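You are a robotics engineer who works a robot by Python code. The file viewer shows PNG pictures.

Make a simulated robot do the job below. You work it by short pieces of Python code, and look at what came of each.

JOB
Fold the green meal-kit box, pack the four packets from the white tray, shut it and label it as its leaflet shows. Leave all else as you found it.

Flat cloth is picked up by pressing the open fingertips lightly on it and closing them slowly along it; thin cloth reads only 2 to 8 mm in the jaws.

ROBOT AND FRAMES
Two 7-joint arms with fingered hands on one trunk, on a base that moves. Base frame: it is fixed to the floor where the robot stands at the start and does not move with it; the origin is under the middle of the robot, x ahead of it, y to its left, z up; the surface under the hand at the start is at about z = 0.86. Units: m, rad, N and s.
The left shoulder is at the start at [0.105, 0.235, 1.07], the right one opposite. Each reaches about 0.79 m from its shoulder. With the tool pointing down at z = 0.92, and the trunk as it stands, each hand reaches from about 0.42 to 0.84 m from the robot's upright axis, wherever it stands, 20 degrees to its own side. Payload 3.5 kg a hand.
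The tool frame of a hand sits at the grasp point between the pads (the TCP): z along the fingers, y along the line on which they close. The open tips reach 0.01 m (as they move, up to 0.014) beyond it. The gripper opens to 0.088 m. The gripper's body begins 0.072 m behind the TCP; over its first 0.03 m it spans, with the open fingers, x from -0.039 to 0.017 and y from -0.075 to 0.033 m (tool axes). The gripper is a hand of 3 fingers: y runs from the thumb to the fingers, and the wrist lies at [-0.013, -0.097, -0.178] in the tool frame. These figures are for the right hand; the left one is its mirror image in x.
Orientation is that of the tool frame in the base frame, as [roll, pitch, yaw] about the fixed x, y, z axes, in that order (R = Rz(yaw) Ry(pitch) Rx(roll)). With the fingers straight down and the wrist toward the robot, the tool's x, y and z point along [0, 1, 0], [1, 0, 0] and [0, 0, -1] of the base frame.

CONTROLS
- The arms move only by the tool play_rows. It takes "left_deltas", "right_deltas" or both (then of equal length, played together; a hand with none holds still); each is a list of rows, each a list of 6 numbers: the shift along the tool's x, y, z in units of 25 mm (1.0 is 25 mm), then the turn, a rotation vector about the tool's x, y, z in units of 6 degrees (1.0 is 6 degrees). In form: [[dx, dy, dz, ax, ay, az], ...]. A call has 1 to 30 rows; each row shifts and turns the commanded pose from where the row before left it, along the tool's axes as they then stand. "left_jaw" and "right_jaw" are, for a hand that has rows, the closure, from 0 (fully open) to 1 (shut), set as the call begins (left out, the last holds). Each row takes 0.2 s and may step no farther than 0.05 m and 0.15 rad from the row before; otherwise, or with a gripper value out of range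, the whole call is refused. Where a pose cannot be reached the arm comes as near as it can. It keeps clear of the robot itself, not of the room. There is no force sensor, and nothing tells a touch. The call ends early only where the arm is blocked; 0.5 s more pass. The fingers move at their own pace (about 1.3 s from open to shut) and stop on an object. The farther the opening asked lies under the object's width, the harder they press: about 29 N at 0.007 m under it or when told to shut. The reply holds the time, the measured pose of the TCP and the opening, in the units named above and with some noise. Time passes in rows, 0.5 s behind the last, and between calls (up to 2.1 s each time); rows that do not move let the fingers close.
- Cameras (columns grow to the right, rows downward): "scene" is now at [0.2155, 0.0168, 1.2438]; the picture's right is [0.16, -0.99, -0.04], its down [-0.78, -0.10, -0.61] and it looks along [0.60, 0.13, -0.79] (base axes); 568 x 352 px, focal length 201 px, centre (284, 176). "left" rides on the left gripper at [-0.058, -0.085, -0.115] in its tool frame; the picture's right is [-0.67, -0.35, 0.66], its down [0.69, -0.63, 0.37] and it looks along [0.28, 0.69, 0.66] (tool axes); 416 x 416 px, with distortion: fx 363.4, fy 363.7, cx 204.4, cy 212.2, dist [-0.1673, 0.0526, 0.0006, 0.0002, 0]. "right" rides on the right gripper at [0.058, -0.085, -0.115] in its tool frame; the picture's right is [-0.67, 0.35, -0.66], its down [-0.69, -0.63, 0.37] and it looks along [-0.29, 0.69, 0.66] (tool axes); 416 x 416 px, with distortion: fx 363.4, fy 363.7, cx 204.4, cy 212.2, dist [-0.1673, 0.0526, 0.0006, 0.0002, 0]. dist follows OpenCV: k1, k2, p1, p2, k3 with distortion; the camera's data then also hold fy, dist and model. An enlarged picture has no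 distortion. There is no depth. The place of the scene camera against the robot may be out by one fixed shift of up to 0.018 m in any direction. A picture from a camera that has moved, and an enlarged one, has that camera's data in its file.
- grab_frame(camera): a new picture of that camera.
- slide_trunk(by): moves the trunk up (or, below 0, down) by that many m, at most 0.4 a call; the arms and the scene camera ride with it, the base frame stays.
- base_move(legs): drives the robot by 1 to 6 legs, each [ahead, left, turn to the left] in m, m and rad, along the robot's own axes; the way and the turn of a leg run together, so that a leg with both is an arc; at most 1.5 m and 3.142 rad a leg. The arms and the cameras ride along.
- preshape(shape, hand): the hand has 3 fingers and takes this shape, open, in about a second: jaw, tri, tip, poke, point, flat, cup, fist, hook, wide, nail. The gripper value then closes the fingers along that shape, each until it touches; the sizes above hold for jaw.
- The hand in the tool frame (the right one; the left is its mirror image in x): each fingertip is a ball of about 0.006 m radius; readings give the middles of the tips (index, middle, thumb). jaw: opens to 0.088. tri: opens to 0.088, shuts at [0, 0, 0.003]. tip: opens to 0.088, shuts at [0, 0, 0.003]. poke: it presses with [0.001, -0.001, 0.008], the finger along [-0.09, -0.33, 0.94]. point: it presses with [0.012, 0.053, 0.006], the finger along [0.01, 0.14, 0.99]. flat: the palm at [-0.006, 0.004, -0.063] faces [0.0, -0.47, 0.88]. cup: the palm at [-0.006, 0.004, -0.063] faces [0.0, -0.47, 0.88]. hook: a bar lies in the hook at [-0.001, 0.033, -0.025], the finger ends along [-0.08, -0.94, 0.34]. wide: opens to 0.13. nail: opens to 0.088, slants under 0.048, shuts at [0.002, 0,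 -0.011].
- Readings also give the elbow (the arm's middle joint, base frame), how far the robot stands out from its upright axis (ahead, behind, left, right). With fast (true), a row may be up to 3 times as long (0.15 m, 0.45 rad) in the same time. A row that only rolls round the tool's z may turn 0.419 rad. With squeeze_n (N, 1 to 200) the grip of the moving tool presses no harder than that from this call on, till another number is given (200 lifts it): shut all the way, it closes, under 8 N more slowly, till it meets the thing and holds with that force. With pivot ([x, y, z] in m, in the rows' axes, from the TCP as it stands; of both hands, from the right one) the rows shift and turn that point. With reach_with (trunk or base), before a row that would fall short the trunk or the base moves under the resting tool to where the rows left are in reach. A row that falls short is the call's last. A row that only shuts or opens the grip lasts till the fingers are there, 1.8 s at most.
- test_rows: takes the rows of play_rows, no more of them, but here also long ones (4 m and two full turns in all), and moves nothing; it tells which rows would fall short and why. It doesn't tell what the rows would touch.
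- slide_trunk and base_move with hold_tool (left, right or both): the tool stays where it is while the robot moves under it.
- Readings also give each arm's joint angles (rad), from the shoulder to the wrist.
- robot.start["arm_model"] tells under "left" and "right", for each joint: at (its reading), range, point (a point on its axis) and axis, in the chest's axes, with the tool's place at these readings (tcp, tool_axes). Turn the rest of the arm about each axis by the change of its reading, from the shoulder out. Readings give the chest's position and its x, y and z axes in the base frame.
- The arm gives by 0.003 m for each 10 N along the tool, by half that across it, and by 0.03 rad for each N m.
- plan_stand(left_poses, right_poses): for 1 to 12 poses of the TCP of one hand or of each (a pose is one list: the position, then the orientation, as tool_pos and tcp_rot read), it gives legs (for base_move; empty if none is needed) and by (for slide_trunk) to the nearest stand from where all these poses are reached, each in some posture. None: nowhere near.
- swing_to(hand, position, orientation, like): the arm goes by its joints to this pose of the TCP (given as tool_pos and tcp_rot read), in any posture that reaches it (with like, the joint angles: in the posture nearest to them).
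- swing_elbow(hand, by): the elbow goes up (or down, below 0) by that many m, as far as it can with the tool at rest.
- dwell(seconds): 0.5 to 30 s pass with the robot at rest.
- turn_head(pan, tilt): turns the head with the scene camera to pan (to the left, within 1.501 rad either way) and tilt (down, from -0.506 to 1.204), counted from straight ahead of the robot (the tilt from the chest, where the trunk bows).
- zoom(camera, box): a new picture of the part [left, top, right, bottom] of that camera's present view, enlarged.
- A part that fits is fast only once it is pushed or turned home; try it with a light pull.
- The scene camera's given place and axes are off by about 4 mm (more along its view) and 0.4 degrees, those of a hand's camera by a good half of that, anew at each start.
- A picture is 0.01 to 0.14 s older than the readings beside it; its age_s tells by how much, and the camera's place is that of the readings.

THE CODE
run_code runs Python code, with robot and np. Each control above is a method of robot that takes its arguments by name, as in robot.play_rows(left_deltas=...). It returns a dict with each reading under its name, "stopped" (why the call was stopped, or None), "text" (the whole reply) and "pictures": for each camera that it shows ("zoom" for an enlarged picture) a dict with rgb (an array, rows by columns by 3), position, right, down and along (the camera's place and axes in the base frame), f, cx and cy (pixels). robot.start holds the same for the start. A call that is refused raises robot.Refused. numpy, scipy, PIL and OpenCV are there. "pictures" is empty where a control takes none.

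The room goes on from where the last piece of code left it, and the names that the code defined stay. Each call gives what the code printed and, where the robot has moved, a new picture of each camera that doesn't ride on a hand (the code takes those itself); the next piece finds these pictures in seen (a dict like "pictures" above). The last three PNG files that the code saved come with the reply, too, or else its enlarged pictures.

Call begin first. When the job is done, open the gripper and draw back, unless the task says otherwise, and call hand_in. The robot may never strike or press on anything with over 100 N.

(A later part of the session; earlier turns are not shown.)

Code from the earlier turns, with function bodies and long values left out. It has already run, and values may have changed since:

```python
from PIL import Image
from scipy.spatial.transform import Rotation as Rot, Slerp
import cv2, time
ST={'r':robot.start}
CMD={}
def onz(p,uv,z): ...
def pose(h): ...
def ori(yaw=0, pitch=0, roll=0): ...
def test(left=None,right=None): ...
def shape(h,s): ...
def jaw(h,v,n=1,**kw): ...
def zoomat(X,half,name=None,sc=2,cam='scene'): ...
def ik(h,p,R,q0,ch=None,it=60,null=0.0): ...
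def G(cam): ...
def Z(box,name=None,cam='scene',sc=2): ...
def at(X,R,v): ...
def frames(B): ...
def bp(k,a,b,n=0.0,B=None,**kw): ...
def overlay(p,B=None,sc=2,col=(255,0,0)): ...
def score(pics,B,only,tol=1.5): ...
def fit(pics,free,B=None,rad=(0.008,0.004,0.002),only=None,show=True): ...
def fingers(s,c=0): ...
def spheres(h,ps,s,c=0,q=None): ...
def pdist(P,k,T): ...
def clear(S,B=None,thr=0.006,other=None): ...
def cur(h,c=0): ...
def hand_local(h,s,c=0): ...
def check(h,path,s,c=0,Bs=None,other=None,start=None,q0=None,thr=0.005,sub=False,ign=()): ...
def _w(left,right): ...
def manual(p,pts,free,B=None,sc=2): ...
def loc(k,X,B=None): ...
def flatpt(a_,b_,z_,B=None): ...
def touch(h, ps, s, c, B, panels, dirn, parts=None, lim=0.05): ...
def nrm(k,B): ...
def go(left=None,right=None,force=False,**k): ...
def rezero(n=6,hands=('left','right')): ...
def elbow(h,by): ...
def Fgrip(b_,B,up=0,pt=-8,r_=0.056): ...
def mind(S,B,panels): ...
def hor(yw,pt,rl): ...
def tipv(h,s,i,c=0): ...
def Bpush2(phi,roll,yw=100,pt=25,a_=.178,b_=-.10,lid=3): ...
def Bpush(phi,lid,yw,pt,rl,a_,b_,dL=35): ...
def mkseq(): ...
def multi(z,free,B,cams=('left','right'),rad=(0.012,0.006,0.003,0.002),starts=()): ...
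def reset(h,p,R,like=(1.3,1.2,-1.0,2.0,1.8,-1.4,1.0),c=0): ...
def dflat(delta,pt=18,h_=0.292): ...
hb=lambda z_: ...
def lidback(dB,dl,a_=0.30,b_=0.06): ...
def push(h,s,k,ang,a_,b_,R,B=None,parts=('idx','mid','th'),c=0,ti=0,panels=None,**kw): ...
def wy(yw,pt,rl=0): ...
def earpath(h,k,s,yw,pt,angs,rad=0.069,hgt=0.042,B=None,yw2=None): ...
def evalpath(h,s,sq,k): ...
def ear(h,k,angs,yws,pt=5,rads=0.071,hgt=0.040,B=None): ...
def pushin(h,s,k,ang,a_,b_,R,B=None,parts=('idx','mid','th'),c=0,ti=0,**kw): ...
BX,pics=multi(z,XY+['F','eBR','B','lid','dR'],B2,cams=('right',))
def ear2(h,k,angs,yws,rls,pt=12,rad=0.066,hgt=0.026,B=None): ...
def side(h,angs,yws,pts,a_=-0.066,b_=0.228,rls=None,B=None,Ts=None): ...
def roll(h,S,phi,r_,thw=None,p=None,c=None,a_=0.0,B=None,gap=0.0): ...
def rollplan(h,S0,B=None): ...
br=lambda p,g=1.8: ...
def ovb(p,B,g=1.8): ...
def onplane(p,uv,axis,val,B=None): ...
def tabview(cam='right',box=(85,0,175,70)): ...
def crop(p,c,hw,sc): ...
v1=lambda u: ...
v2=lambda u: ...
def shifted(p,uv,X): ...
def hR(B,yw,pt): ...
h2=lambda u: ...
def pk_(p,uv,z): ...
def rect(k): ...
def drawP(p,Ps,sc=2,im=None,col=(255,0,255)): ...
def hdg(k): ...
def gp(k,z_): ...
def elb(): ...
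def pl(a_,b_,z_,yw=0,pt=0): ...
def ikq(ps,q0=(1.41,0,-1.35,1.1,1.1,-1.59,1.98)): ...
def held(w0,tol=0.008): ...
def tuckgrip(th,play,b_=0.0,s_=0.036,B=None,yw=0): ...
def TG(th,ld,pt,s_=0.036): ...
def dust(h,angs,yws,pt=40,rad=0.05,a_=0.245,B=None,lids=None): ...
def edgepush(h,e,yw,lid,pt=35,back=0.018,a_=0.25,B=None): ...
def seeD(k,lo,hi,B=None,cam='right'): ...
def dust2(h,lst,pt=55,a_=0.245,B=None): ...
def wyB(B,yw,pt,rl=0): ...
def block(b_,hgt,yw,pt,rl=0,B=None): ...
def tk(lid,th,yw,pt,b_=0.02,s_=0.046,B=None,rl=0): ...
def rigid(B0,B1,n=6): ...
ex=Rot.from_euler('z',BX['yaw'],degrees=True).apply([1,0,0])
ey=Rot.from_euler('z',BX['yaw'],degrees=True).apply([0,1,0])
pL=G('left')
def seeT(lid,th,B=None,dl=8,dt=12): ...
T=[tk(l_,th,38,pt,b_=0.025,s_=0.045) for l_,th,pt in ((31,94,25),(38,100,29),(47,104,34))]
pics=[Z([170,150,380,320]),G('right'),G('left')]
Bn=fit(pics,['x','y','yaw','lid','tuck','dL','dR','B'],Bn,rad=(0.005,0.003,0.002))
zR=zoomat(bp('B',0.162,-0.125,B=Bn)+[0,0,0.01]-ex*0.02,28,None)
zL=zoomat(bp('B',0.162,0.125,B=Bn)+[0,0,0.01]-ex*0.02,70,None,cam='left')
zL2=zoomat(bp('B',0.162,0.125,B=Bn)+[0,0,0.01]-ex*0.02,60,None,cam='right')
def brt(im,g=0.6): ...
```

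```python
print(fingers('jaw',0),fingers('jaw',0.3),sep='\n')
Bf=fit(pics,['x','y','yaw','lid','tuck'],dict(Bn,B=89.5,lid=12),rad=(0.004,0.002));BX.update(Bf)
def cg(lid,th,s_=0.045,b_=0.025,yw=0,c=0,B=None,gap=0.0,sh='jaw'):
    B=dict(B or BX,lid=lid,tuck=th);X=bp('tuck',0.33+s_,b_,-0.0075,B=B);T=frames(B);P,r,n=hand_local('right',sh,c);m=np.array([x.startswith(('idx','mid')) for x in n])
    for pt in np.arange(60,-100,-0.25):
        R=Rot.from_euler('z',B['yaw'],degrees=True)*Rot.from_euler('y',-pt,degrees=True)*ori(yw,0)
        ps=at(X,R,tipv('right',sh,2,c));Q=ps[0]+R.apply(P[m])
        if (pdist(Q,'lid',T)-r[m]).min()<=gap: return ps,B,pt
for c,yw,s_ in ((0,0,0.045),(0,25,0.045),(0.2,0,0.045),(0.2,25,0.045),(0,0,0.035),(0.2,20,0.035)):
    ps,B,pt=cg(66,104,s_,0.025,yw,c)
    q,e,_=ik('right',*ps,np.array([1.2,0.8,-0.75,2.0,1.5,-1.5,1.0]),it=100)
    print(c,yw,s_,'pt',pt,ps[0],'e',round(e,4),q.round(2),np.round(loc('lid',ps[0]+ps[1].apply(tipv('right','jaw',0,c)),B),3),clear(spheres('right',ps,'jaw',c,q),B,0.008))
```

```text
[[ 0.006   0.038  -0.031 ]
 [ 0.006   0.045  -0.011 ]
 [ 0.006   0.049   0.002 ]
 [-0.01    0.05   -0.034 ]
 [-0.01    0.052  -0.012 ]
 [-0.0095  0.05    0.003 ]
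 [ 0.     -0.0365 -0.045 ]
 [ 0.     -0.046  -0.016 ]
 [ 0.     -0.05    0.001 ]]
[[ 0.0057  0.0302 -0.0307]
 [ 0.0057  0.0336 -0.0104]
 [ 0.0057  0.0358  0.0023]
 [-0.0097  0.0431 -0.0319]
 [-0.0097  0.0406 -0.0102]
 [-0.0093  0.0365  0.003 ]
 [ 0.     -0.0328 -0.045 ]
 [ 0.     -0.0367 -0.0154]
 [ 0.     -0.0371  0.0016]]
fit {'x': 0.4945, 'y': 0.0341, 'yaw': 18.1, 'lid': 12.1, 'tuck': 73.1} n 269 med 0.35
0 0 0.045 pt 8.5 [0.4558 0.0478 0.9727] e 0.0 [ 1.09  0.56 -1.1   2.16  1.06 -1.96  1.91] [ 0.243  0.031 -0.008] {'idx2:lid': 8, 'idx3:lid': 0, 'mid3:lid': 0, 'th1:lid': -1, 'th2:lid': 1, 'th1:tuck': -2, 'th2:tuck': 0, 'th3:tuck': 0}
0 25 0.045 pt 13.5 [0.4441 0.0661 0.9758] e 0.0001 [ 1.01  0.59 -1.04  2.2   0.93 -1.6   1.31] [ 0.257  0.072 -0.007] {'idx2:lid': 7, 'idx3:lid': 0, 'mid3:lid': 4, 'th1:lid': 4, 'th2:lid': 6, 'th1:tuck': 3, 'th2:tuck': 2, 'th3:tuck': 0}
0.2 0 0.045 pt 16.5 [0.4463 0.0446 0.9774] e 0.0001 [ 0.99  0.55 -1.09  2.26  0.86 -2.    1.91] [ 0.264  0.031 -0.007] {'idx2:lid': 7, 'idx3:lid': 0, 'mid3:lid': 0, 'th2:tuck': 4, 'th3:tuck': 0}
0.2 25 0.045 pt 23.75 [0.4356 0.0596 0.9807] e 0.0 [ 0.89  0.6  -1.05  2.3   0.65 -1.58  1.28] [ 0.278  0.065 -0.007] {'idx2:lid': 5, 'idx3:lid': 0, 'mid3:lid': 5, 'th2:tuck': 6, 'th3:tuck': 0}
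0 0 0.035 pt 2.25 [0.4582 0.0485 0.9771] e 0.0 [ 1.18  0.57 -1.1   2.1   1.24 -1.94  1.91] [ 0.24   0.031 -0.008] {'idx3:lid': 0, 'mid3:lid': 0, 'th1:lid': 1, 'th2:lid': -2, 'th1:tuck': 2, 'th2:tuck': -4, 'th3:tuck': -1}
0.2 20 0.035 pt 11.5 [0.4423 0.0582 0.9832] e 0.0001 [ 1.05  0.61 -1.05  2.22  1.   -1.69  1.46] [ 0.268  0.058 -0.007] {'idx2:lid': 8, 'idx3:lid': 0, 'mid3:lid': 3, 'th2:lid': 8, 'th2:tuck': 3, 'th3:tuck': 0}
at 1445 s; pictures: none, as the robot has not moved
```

```python
c_=0.2;YW=22
lst=((BX['lid'],BX['tuck']),(20,82),(30,91),(42,98),(54,103),(62,106),(68,106),(73,104))
T=[cg(l_,th,0.046,0.02,YW,c_) for l_,th in lst]
for t in T: print(t[1]['lid'],t[2],t[0][0],np.round(loc('lid',t[0][0]+t[0][1].apply(tipv('right','jaw',0,c_)),t[1]),3))
p,R=CMD['right']
preT=(T[0][0][0]-T[0][0][1].apply([0,0,0.045]),T[0][0][1])
P=[(p-ex*0.02-ey*0.05+[0,0,0.02],R),(flatpt(-0.10,-0.13,1.10,BX),wy(38,20)),(flatpt(-0.06,-0.10,1.17,BX),wy(32,5))]
q=check('right',P,'point',0,BX,other=cur('left'),sub=True,thr=0.015);print(q)
q=check('right',[preT],'jaw',c_,BX,other=cur('left'),sub=True,thr=0.012,q0=q,start=P[-1]);print(q)
q=check('right',[t[0] for t in T],'jaw',c_,[t[1] for t in T],q0=q,start=preT,thr=0.006,other=cur('left'));print(q)
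print(test(None,P+[preT]+[t[0] for t in T]))
```

```text
12.102866583578962 -35.75 [0.5212 0.0802 1.0925] [ 0.296  0.056 -0.007]
20 -25.0 [0.5019 0.0739 1.0791] [ 0.292  0.056 -0.007]
30 -13.25 [0.4817 0.0673 1.0594] [ 0.286  0.056 -0.007]
42 -0.5 [0.4627 0.0611 1.0343] [ 0.281  0.056 -0.007]
54 11.25 [0.449  0.0566 1.0071] [ 0.277  0.056 -0.007]
62 19.0 [0.4431 0.0547 0.9882] [ 0.274  0.056 -0.007]
68 25.0 [0.4388 0.0532 0.9744] [ 0.274  0.056 -0.007]
73 30.25 [0.4346 0.0519 0.9631] [ 0.276  0.056 -0.007]
r 0 ok m 0.08 q4 2.43 {}
r 1 ok m 0.17 q4 2.34 {}
r 2 ok m 0.39 q4 2.12 {}
[ 1.4624  1.2837 -0.8747  2.1188  1.9994 -1.3147  0.7499]
r 0 ok m 0.30 q4 0.74 {}
[ 1.8734  0.3046 -1.2875  0.7447  2.5668 -1.9557  0.8739]
r 0 ok m 0.39 q4 1.05 {'idx3:lid': 0, 'mid3:lid': 4, 'th3:tuck': 0}
r 1 ok m 0.66 q4 1.44 {'idx2:lid': 6, 'idx3:lid': 0, 'mid3:lid': 4, 'th3:tuck': 0}
r 2 ok m 0.75 q4 1.77 {'idx2:lid': 6, 'idx3:lid': 0, 'mid3:lid': 4, 'th3:tuck': 0}
r 3 ok m 0.47 q4 2.04 {'idx2:lid': 6, 'idx3:lid': 0, 'mid3:lid': 4, 'th3:tuck': 0}
r 4 ok m 0.29 q4 2.22 {'idx2:lid': 6, 'idx3:lid': 0, 'mid3:lid': 4, 'th3:tuck': 0}
r 5 ok m 0.22 q4 2.29 {'idx2:lid': 6, 'idx3:lid': 0, 'mid3:lid': 4, 'th2:tuck': 6, 'th3:tuck': 0}
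r 6 ok m 0.20 q4 2.32 {'idx2:lid': 6, 'idx3:lid': 0, 'mid3:lid': 4, 'th2:tuck': 6, 'th3:tuck': 0}
r 7 ok m 0.19 q4 2.32 {'th3:F': -1, 'idx2:lid': 6, 'idx3:lid': 0, 'mid3:lid': 4, 'th3:tuck': 0}
[ 1.2795  0.7343 -1.5796  2.3243  0.3839 -1.5366  1.8816]
every row is in reach
right fingertips at the last pose, as now bent (base frame): [[0.601, 0.142, 0.985], [0.537, 0.102, 1.003], [0.567, 0.136, 0.992]]
at 1445 s; pictures: scene
```

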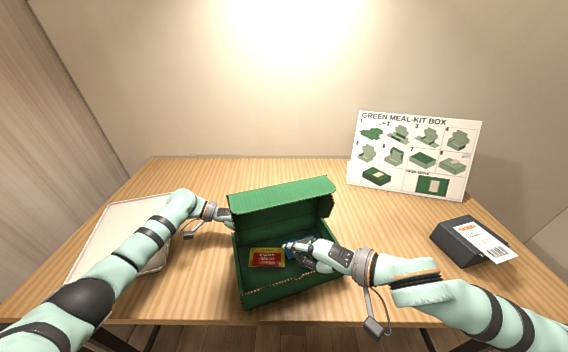

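```python
def cgp(lid,th,pt,s_=0.046,b_=0.02,yw=YW,c=c_,B=None):
    B=dict(B or BX,lid=lid,tuck=th);R=Rot.from_euler('z',B['yaw'],degrees=True)*Rot.from_euler('y',-pt,degrees=True)*ori(yw,0)
    return at(bp('tuck',0.33+s_,b_,-0.0075,B=B),R,tipv('right','jaw',2,c)),B,pt
T=[cgp(BX['lid'],BX['tuck'],-20),cgp(20,82,-17),cg(30,91,0.046,0.02,YW,c_)]
preT=(T[0][0][0]+[0,0,0.035],T[0][0][1])
q=check('right',P,'point',0,BX,other=cur('left'),sub=True,thr=0.015)
q=check('right',[preT],'jaw',c_,BX,other=cur('left'),sub=True,thr=0.012,q0=q,start=P[-1]);print(q)
q=check('right',[t[0] for t in T],'jaw',c_,[t[1] for t in T],q0=q,start=preT,thr=0.012,other=cur('left'));print(q)
go(right=P,step=0.02)
shape('right','jaw');jaw('right',c_)
go(right=preT,step=0.02)
Bn=seeT(BX['lid'],BX['tuck'],dl=3,dt=4)
```

```text
r 0 ok m 0.08 q4 2.43 {}
r 1 ok m 0.17 q4 2.34 {}
r 2 ok m 0.39 q4 2.12 {}
r 0 ok m 0.65 q4 1.33 {}
[ 1.8109  0.5646 -1.2136  1.3345  2.2101 -1.648   1.0166]
r 0 ok m 0.73 q4 1.38 {'th3:tuck': 0}
r 1 ok m 0.85 q4 1.58 {'idx2:lid': 11, 'idx3:lid': 7, 'mid3:lid': 11, 'th3:tuck': 0}
r 2 ok m 0.75 q4 1.77 {'idx2:lid': 6, 'idx3:lid': 0, 'mid3:lid': 4, 'th2:tuck': 9, 'th3:tuck': 0}
[ 1.658   0.6928 -1.2717  1.7661  1.8496 -1.4194  1.2014]
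right [ 0.4702 -0.08    1.1701] err mm [ 1.6 -0.4  0.1] deg [-0.   0.1 -0.1] w 0.0804 q [ 1.45  1.29 -0.84  2.13  2.01 -1.34  0.76]
right jaw [[0.0052, 0.0501, 0.0021], [-0.009, 0.0425, 0.0033], [0.0012, -0.0471, 0.0023]] 0.0815
right jaw 0.2 [[0.0045, 0.04, 0.0036], [-0.0088, 0.0409, 0.0042], [0.0005, -0.0386, 0.0029]] 0.069
right [0.5269 0.0808 1.1381] err mm [ 1.3 -0.8  1.1] deg [-0.2 -0.2 -0.3] w 0.0691 q [ 1.82  0.58 -1.2   1.36  2.21 -1.66  1.04]
(np.float32(4.887048), np.float64(12.102866583578962), np.float64(73.11239600540539))
fit {'x': 0.4946, 'y': 0.0339, 'yaw': 18.0, 'lid': 11.6, 'tuck': 74.7} n 225 med 0.28
tip on tuck [ 0.2973  0.0658 -0.0235] left tip [ 0.1317  0.0473 -0.011 ]
at 1454 s; pictures: scene, z.png, r.png, l.png
```

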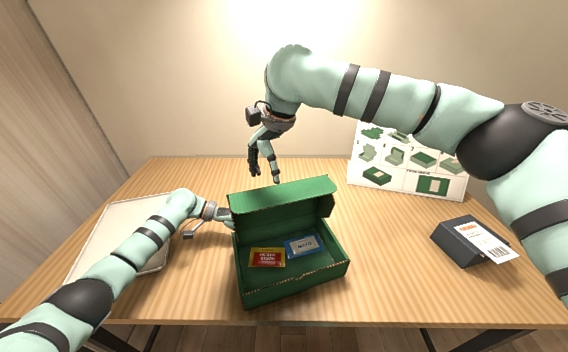

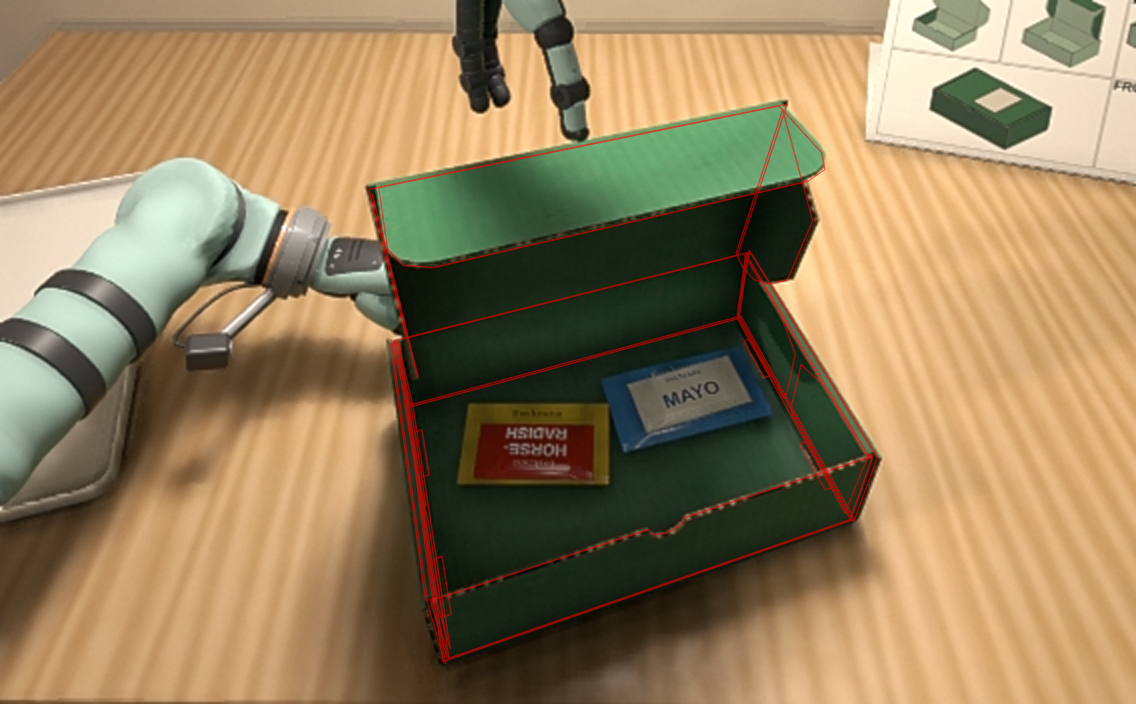

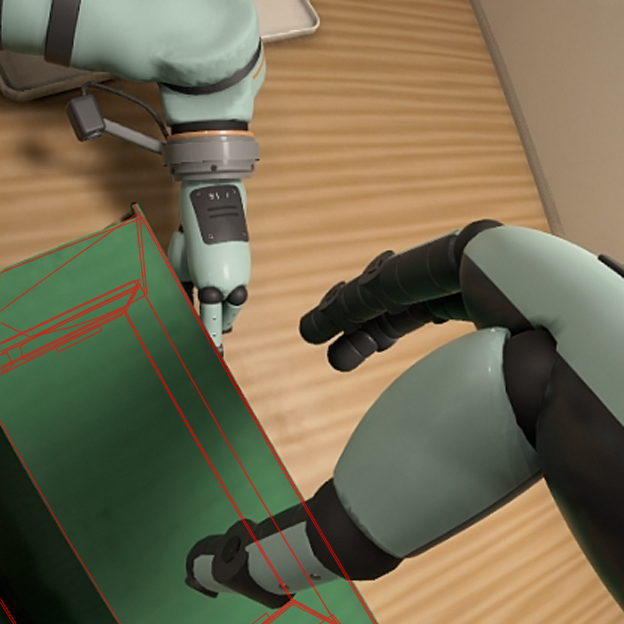

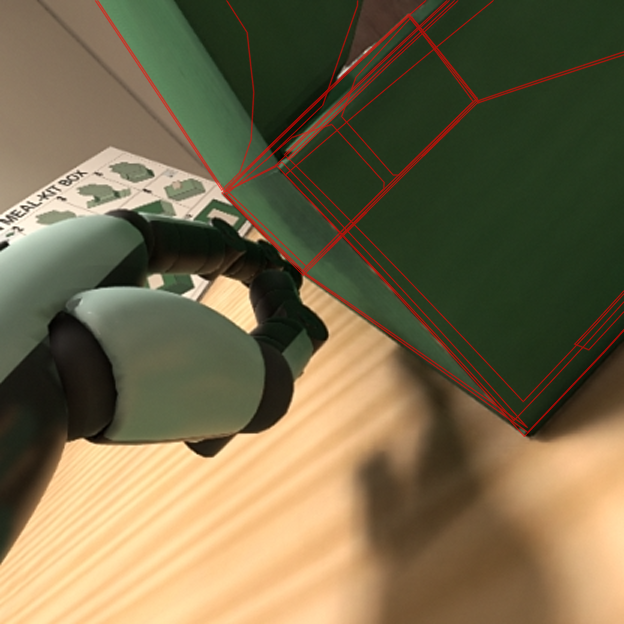

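```python
BX.update(Bn)
def tipsW(h):
    p,R=pose(h);return p+R.apply(np.array(ST['r'][h+'_fingertips']))
def seeT(lid,th,B=None,dl=6,dt=10,ov=True):
    z=Z([170,160,380,320]);pr=G('right');pL=G('left');B=dict(B or BX,lid=lid,tuck=th);pics=[z,pr,pL]
    B=fit(pics,['x','y','yaw'],B,only=['base','F','SL','SR','TL','TR'],show=False)
    best=max((score(pics,dict(B,lid=l_,tuck=t_),['lid','tuck','dL','dR'],0.7),l_,t_) for l_ in np.arange(lid-dl,lid+dl+.1,1) for t_ in np.arange(th-dt,th+dt+.1,2));print(best)
    B=fit(pics,['x','y','yaw','lid','tuck'],dict(B,lid=float(best[1]),tuck=float(best[2])),rad=(0.003,0.002))
    Image.fromarray(overlay(z,B)).save('z.png');Image.fromarray(overlay(pr,B,1.5)).save('r.png');Image.fromarray(overlay(pL,B,1.5)).save('l.png')
    t=tipsW('right');print('thumb on tuck',np.round(loc('tuck',t[2],B),4),'index on lid',np.round(loc('lid',t[0],B),4),'w',ST['r']['right_width'],'left tip',np.round(loc('B',tipsW('left')[0],B),4))
    return B
T=[cgp(BX['lid'],BX['tuck'],-20),cgp(20,82,-17)]+[cg(l_,th,0.046,0.02,YW,c_) for l_,th in ((30,91),(36,95),(42,98))]
go(right=T[0][0],step=0.008)
go(right=[t[0] for t in T[1:]],step=0.006,rstep=0.05)
Bn=seeT(42,95)
```

```text
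right [0.5286 0.0829 1.1041] err mm [1.8 1.2 2.8] deg [-0.2 -0.2 -0.2] w 0.0691 q [ 1.75  0.57 -1.22  1.4   2.13 -1.6   1.04]
right [0.4641 0.0599 1.0353] err mm [ 1.3 -1.   1. ] deg [-0.   0.5 -0.4] w 0.0697 q [ 1.56  0.77 -1.27  2.06  1.46 -1.38  1.44]
(np.float32(1.9075493), np.float64(42.0), np.float64(95.0))
fit {'x': 0.4947, 'y': 0.0349, 'yaw': 18.0, 'lid': 42.8, 'tuck': 99.4} n 134 med 0.23
thumb on tuck [ 0.373   0.0181 -0.0094] index on lid [ 0.2791  0.0524 -0.0091] w 0.0697 left tip [ 0.1305  0.0462 -0.0116]
at 1459 s; pictures: scene, z.png, r.png, l.png
```

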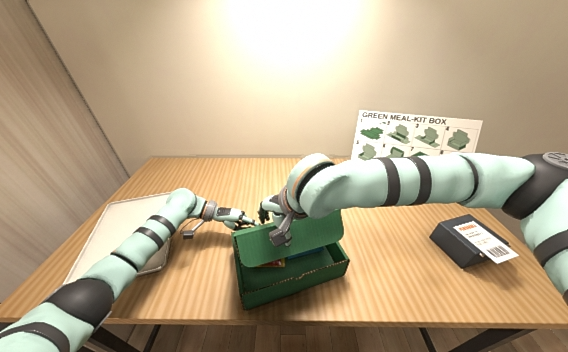

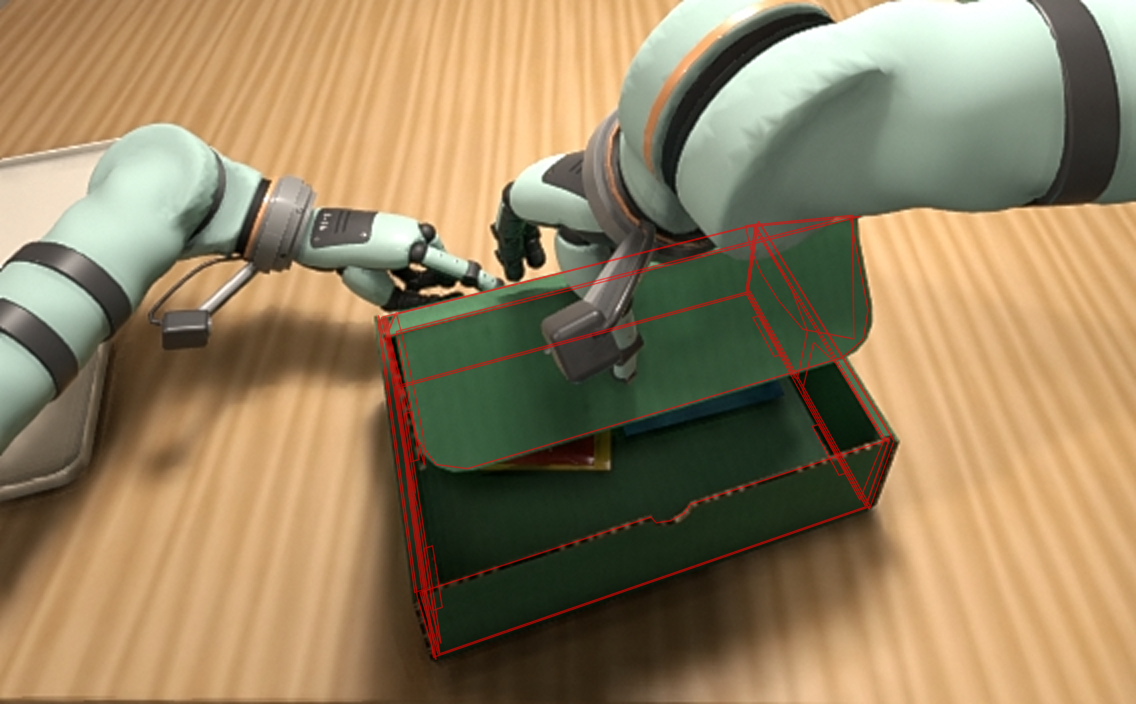

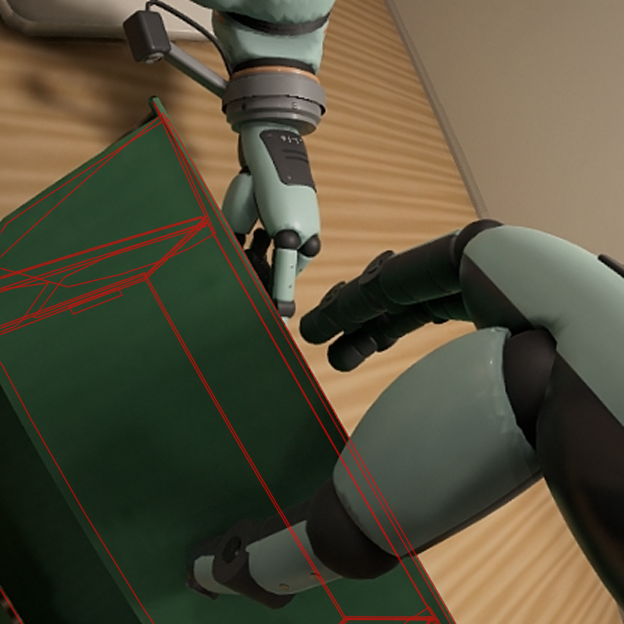

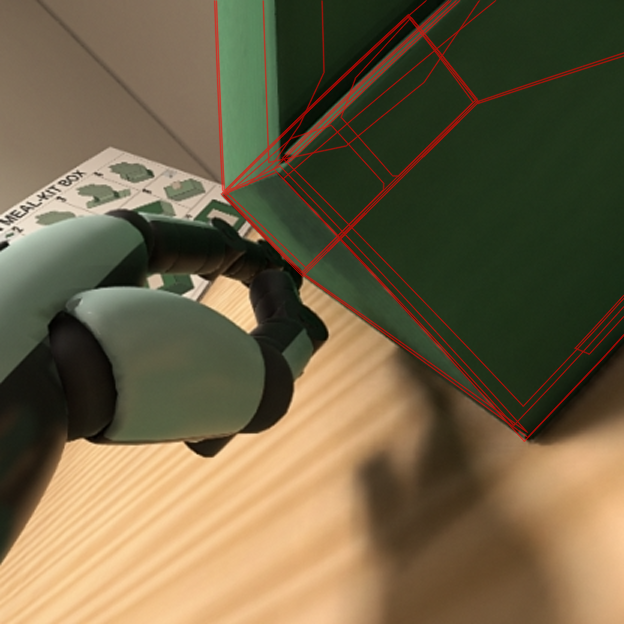

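```python
BX.update({k:Bn[k] for k in('x','y','yaw','lid','tuck')})
T=[cg(l_,th,0.046,0.02,YW,c_) for l_,th in ((48,100),(54,102),(61,104))]
go(right=[t[0] for t in T],step=0.005,rstep=0.04)
Bn=seeT(61,102)
def tiprad(B):
    H=bp('lid',0.162,0,B=B);return np.linalg.norm(bp('tuck',0.40,0,-0.0015,B=B)-H),np.linalg.norm(bp('F',-0.162,0,0.0015,B=B)-H),bp('tuck',0.40,0,B=B)[2]
print(tiprad(Bn))
```

```text
right [0.4441 0.0542 0.9941] err mm [ 1.3 -1.2  2.8] deg [ 0.1  0.1 -0.4] w 0.0693 q [ 1.33  0.76 -1.35  2.31  0.83 -1.5   1.7 ]
(np.float32(2.009573), np.float64(66.0), np.float64(100.0))
fit {'x': 0.5004, 'y': 0.0354, 'yaw': 16.9, 'lid': 67.8, 'tuck': 103.0} n 105 med 0.22
thumb on tuck [ 0.3552  0.0182 -0.0109] index on lid [ 0.281   0.0536 -0.0203] w 0.0693 left tip [ 0.1305  0.0487 -0.0052]
(np.float64(0.16835188610587914), np.float64(0.17116321672233956), np.float64(0.9334220835176983))
at 1462 s; pictures: scene, z.png, r.png, l.png
```

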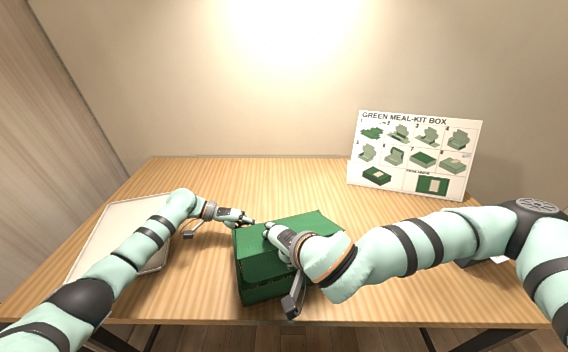

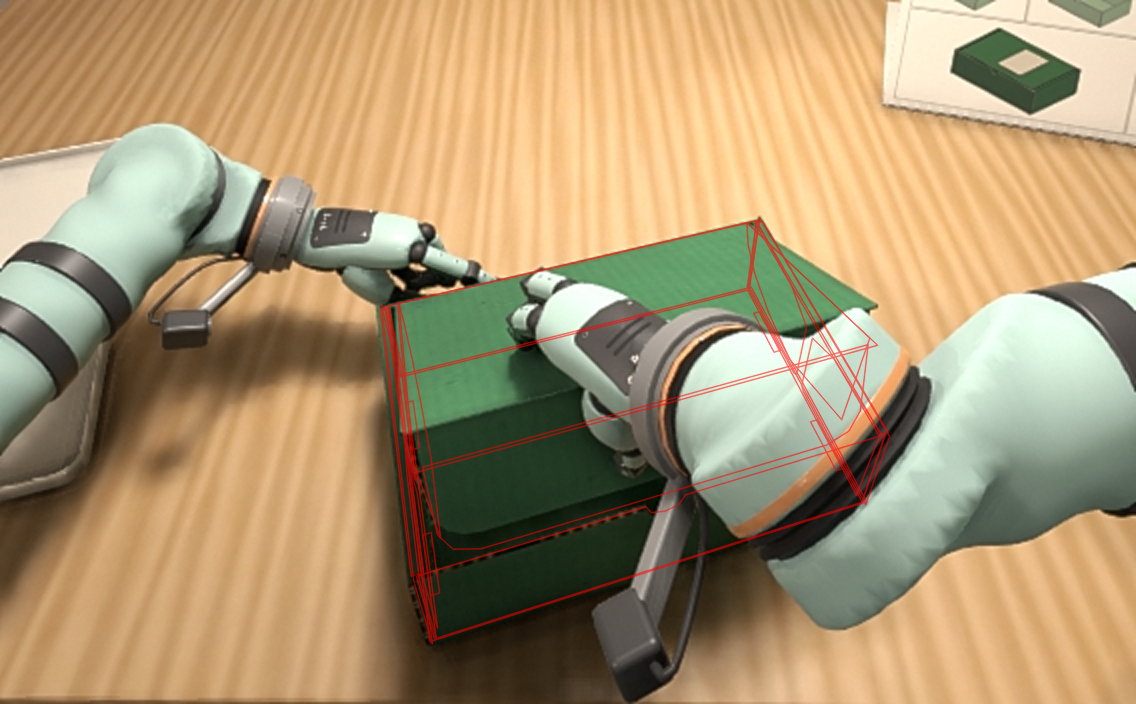

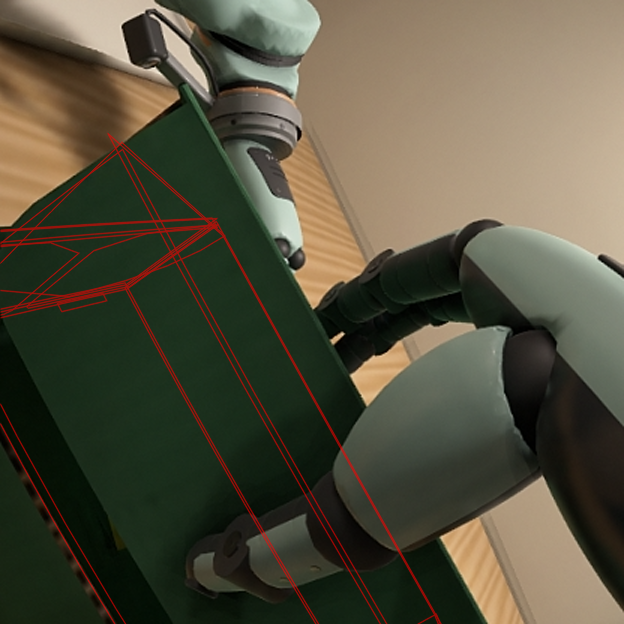

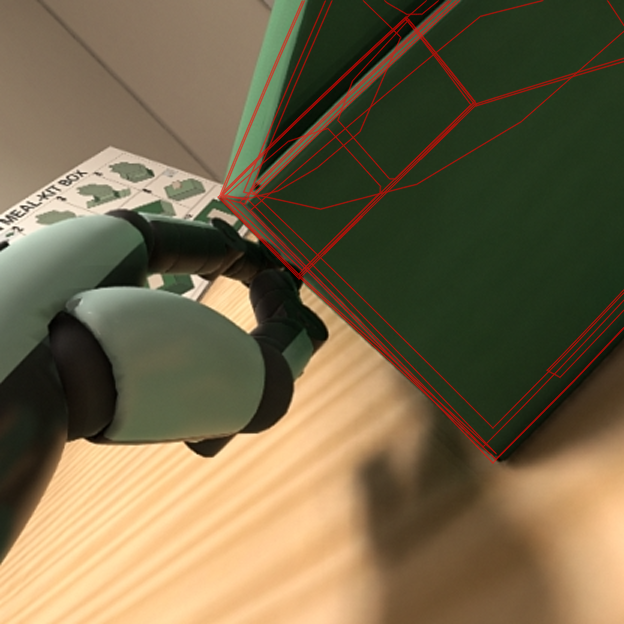

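```python
z=Z([170,160,380,320]);pr=G('right')
Bq=dict(BX,x=0.5004,y=0.0354,yaw=16.9,lid=60,tuck=98)
pts=[('lid',0.3315,0.1225,(402,433)),('lid',0.3315,-0.1225,(877,307)),('tuck',0.40,0.098,(463,534)),('F',-0.162,0.131,(417,578)),('lid',0.162,0.1225,(386,307)),('lid',0.162,-0.1225,(757,221))]
Bn=manual(z,pts,['x','y','yaw','lid','tuck'],Bq)
print(tiprad(Bn));t=tipsW('right');print(np.round(loc('tuck',t[2],Bn),4),np.round(loc('lid',t[0],Bn),4))
Image.fromarray(overlay(dict(z,rgb=brt(z['rgb'])),Bn)).save('z.png');Image.fromarray(overlay(dict(pr,rgb=brt(pr['rgb'],0.5)),Bn,2)).save('r.png')
```

```text
manual {'x': 0.498, 'y': 0.0366, 'yaw': 16.5, 'lid': 59.8, 'tuck': 101.7} rms 2.35
(np.float64(0.16980319358549004), np.float64(0.17116321672233953), np.float64(0.9570991624213392))
[ 0.3792  0.0158 -0.0082] [ 0.2813  0.0517 -0.0044]
at 1462 s; pictures: z.png, r.png
```

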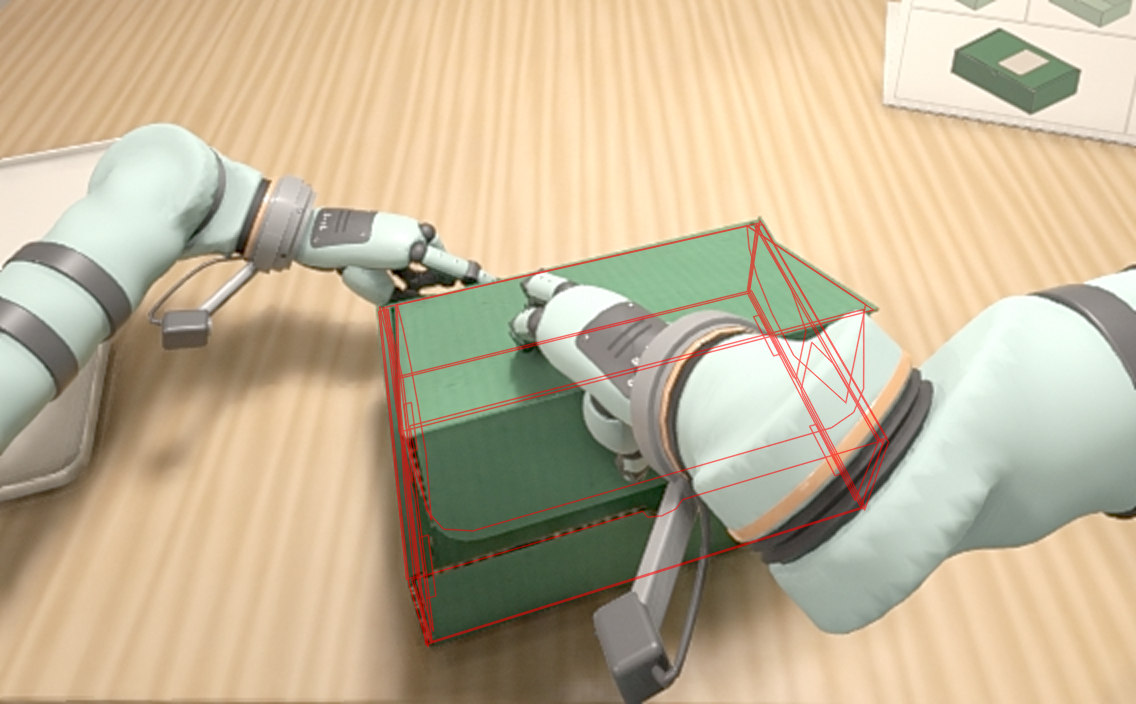

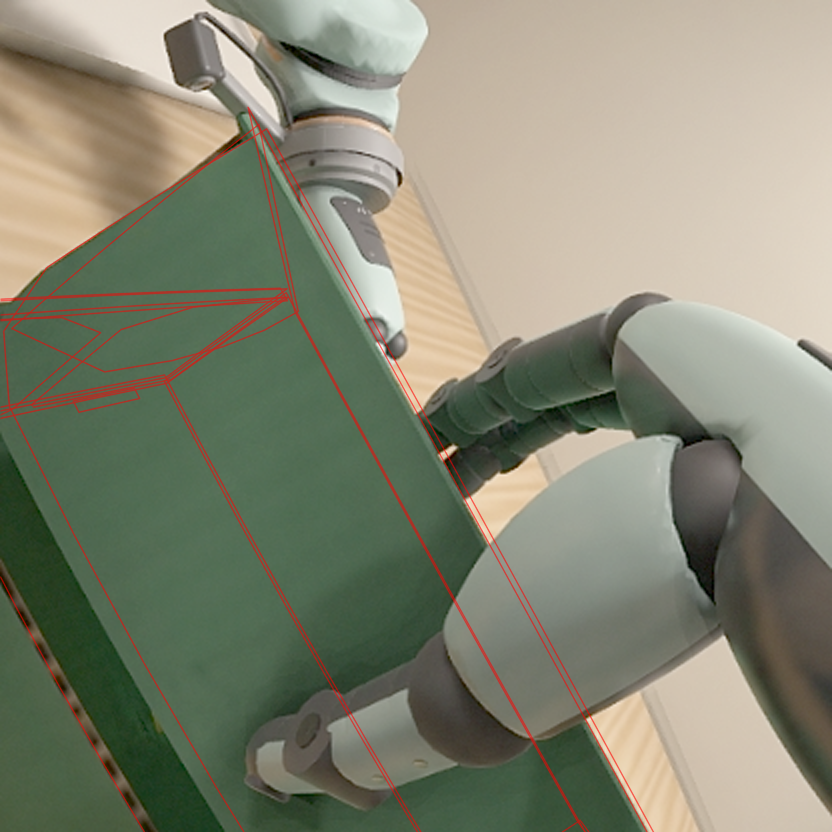

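```python
def rayW(p,uv):
    X=onz(p,uv,0.5) if True else None;X=np.array(X).reshape(-1,3)[0];d=X-p['position'];return d/np.linalg.norm(d)
def az(obs,B):
    Q=Rot.from_euler('z',B['yaw'],degrees=True).inv();A=[];y=[];c=np.array([B['x'],B['y'],0])
    for p,uv in obs:
        o=Q.apply(p['position']-c)[[0,2]];d=Q.apply(rayW(p,np.array(uv)/2.))[[0,2]];d/=np.linalg.norm(d);n=np.array([-d[1],d[0]]);A.append(n);y.append(n@o)
    A=np.array(A);y=np.array(y);s=np.linalg.lstsq(A,y,rcond=None)[0];return s.round(4),((A@s-y)*1000).round(1)
Bq=dict(Bn,x=0.5,y=0.0356,yaw=16.8)
print('tuck edge',az([(z,(470,540)),(z,(600,505)),(pr,(2,436)),(pr,(222,830))],Bq))
print('F top',az([(z,(440,571)),(z,(640,512)),(pr,(2,573)),(pr,(150,830))],Bq))
print('crease',az([(z,(420,429)),(z,(580,388)),(pr,(300,208)),(pr,(640,826))],Bq))
print(Rot.from_euler('z',-16.8,degrees=True).apply(pr['position']-[0.5,0.0356,0]),Rot.from_euler('z',-16.8,degrees=True).apply(z['position']-[0.5,0.0356,0]))
```

```text
tuck edge (array([-0.0857,  0.9573]), array([-0.7,  0.7,  0. , -0. ]))
F top (array([-0.088 ,  0.9414]), array([-0.2,  0.2,  0.1, -0.1]))
crease (array([-0.0605,  1.0221]), array([-0.2,  0.2, -0.1,  0.1]))
[-0.1769  0.0579  1.0712] [-0.3015  0.0958  1.4015]
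at 1462 s; pictures: none, as the robot has not moved
```

```python
BX.update(x=0.500,y=0.0356,yaw=17.2)
T=[cg(l_,th,0.046,0.018,YW,c_) for l_,th in ((61,104),(64,104))]
print([t[0][0]-CMD['right'][0] for t in T])
go(right=[t[0] for t in T],step=0.003,rstep=0.03)
z=Z([170,160,380,320]);pr=G('right')
Bn=fit([z,pr,G('left')],['x','y','yaw'],dict(BX,lid=63,tuck=103),only=['base','F','SL','SR','TL','TR'])
Image.fromarray(cv2.resize(brt(z['rgb']),None,fx=2,fy=2,interpolation=cv2.INTER_CUBIC)).save('z.png');Image.fromarray(cv2.resize(brt(pr['rgb'],0.5),None,fx=2,fy=2,interpolation=cv2.INTER_CUBIC)).save('r.png')
```

```text
[array([ 0.0062, -0.0005,  0.    ]), array([ 0.0036, -0.0013, -0.0069])]
right [0.4477 0.0522 0.986 ] err mm [ 1.2 -1.9  1.6] deg [-0.1  0.5 -0.3] w 0.071 q [ 1.28  0.75 -1.36  2.31  0.74 -1.52  1.71]
fit {'x': 0.501, 'y': 0.0347, 'yaw': 17.0} n 61 med 0.3
at 1464 s; pictures: scene, z.png, r.png
```

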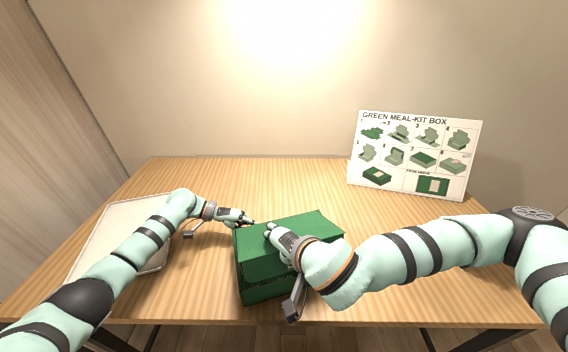

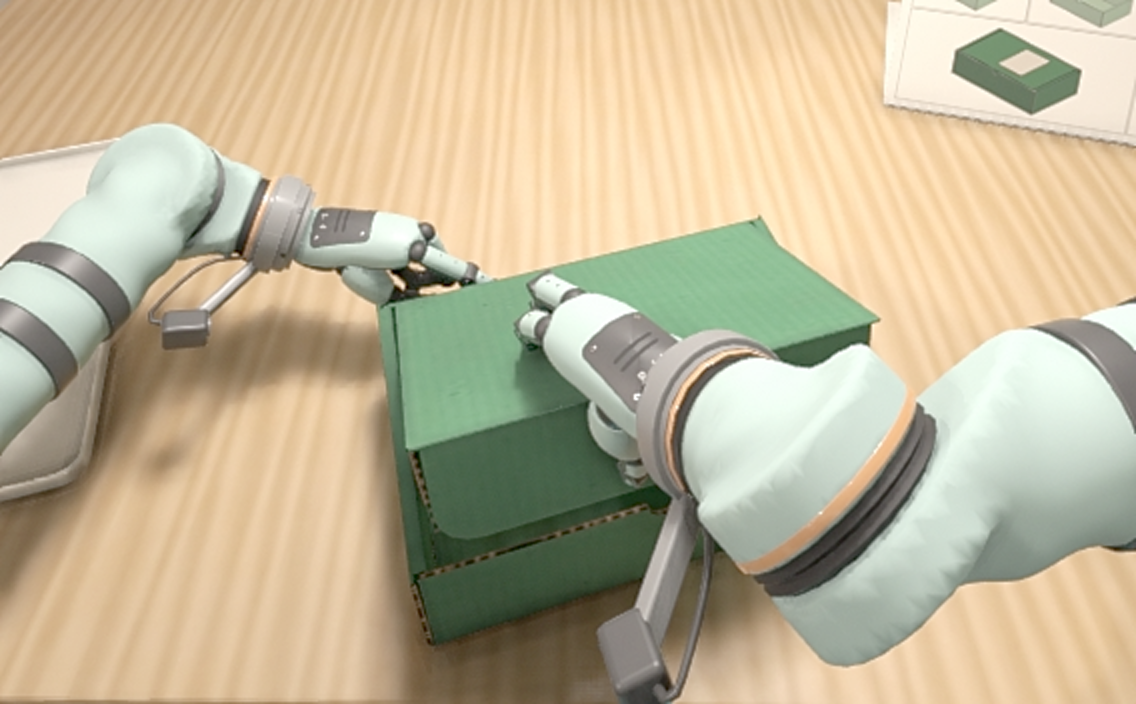

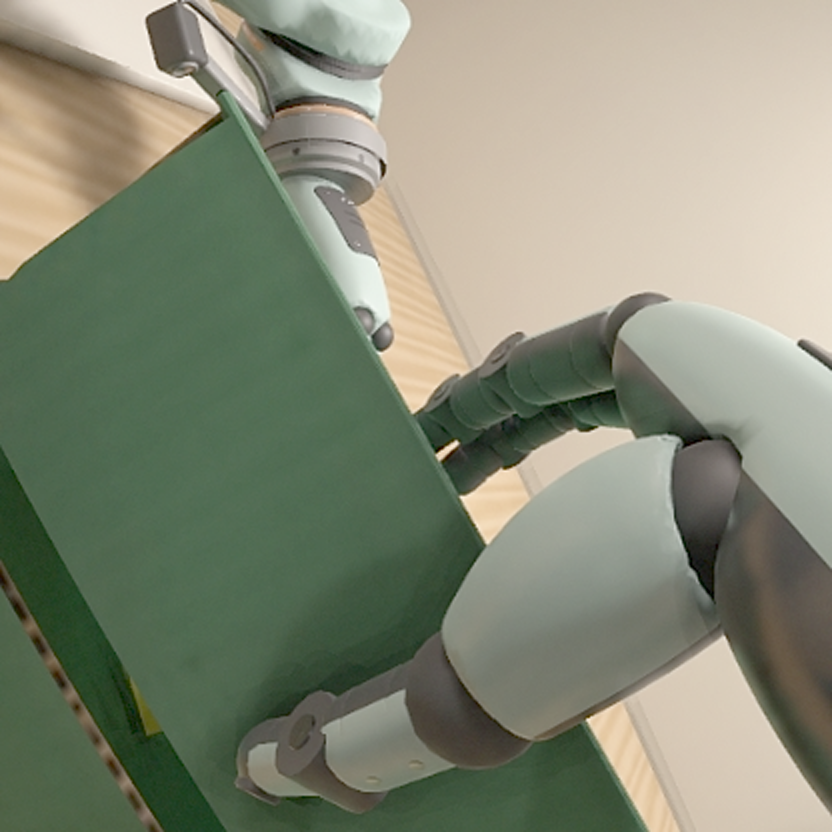

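```python
Bq=dict(Bn,x=0.5005,y=0.0352,yaw=16.9)
te=az([(z,(470,539)),(z,(600,504)),(pr,(2,448)),(pr,(224,830))],Bq)
ft=az([(z,(440,570)),(z,(640,510)),(pr,(2,572)),(pr,(154,830))],Bq)
cr=az([(z,(420,446)),(z,(580,404)),(pr,(290,208)),(pr,(642,826))],Bq)
print(te,ft,cr)
H=np.array([0.0865,0.9375]);print(np.linalg.norm(te[0]-H),np.linalg.norm(ft[0]-H)-0.0015, 'tuck dir',np.degrees(np.arctan2(*(te[0]-cr[0]))))
```

```text
(array([-0.0797,  0.9461]), array([-0.8,  0.8,  0.2, -0.2])) (array([-0.0839,  0.9344]), array([-0.1,  0.1,  0. , -0. ])) (array([-0.0645,  1.0154]), array([-0.2,  0.2,  0.4, -0.4]))
0.16642235426768845 0.16892819602401477 tuck dir -167.62886259017722
at 1464 s; pictures: none, as the robot has not moved
```

```python
T=[cg(l_,th,0.045,0.016,YW,c_) for l_,th in ((66,105.5),(69,105.5),(71.5,104))]
print([t[0][0]-CMD['right'][0] for t in T])
go(right=[t[0] for t in T],step=0.003,rstep=0.03)
def show(g=0.6):
    global z,pr,pL
    z=Z([190,180,380,320]);pr=G('right');pL=G('left')
    Image.fromarray(cv2.resize(brt(z['rgb'],g),None,fx=2,fy=2,interpolation=cv2.INTER_CUBIC)).save('z.png');Image.fromarray(cv2.resize(brt(pr['rgb'],g),None,fx=2,fy=2,interpolation=cv2.INTER_CUBIC)).save('r.png');Image.fromarray(cv2.resize(brt(pL['rgb'],g),None,fx=2,fy=2,interpolation=cv2.INTER_CUBIC)).save('l.png')
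show()
```

```text
[array([ 0.0007, -0.0019, -0.0048]), array([-0.0012, -0.0025, -0.0118]), array([-0.0038, -0.0033, -0.0173])]
right [0.4432 0.0505 0.9676] err mm [ 0.5 -0.3  0.5] deg [ 0.   0.4 -0.2] w 0.0713 q [ 1.17  0.74 -1.41  2.33  0.48 -1.54  1.73]
at 1466 s; pictures: scene, z.png, r.png, l.png
```

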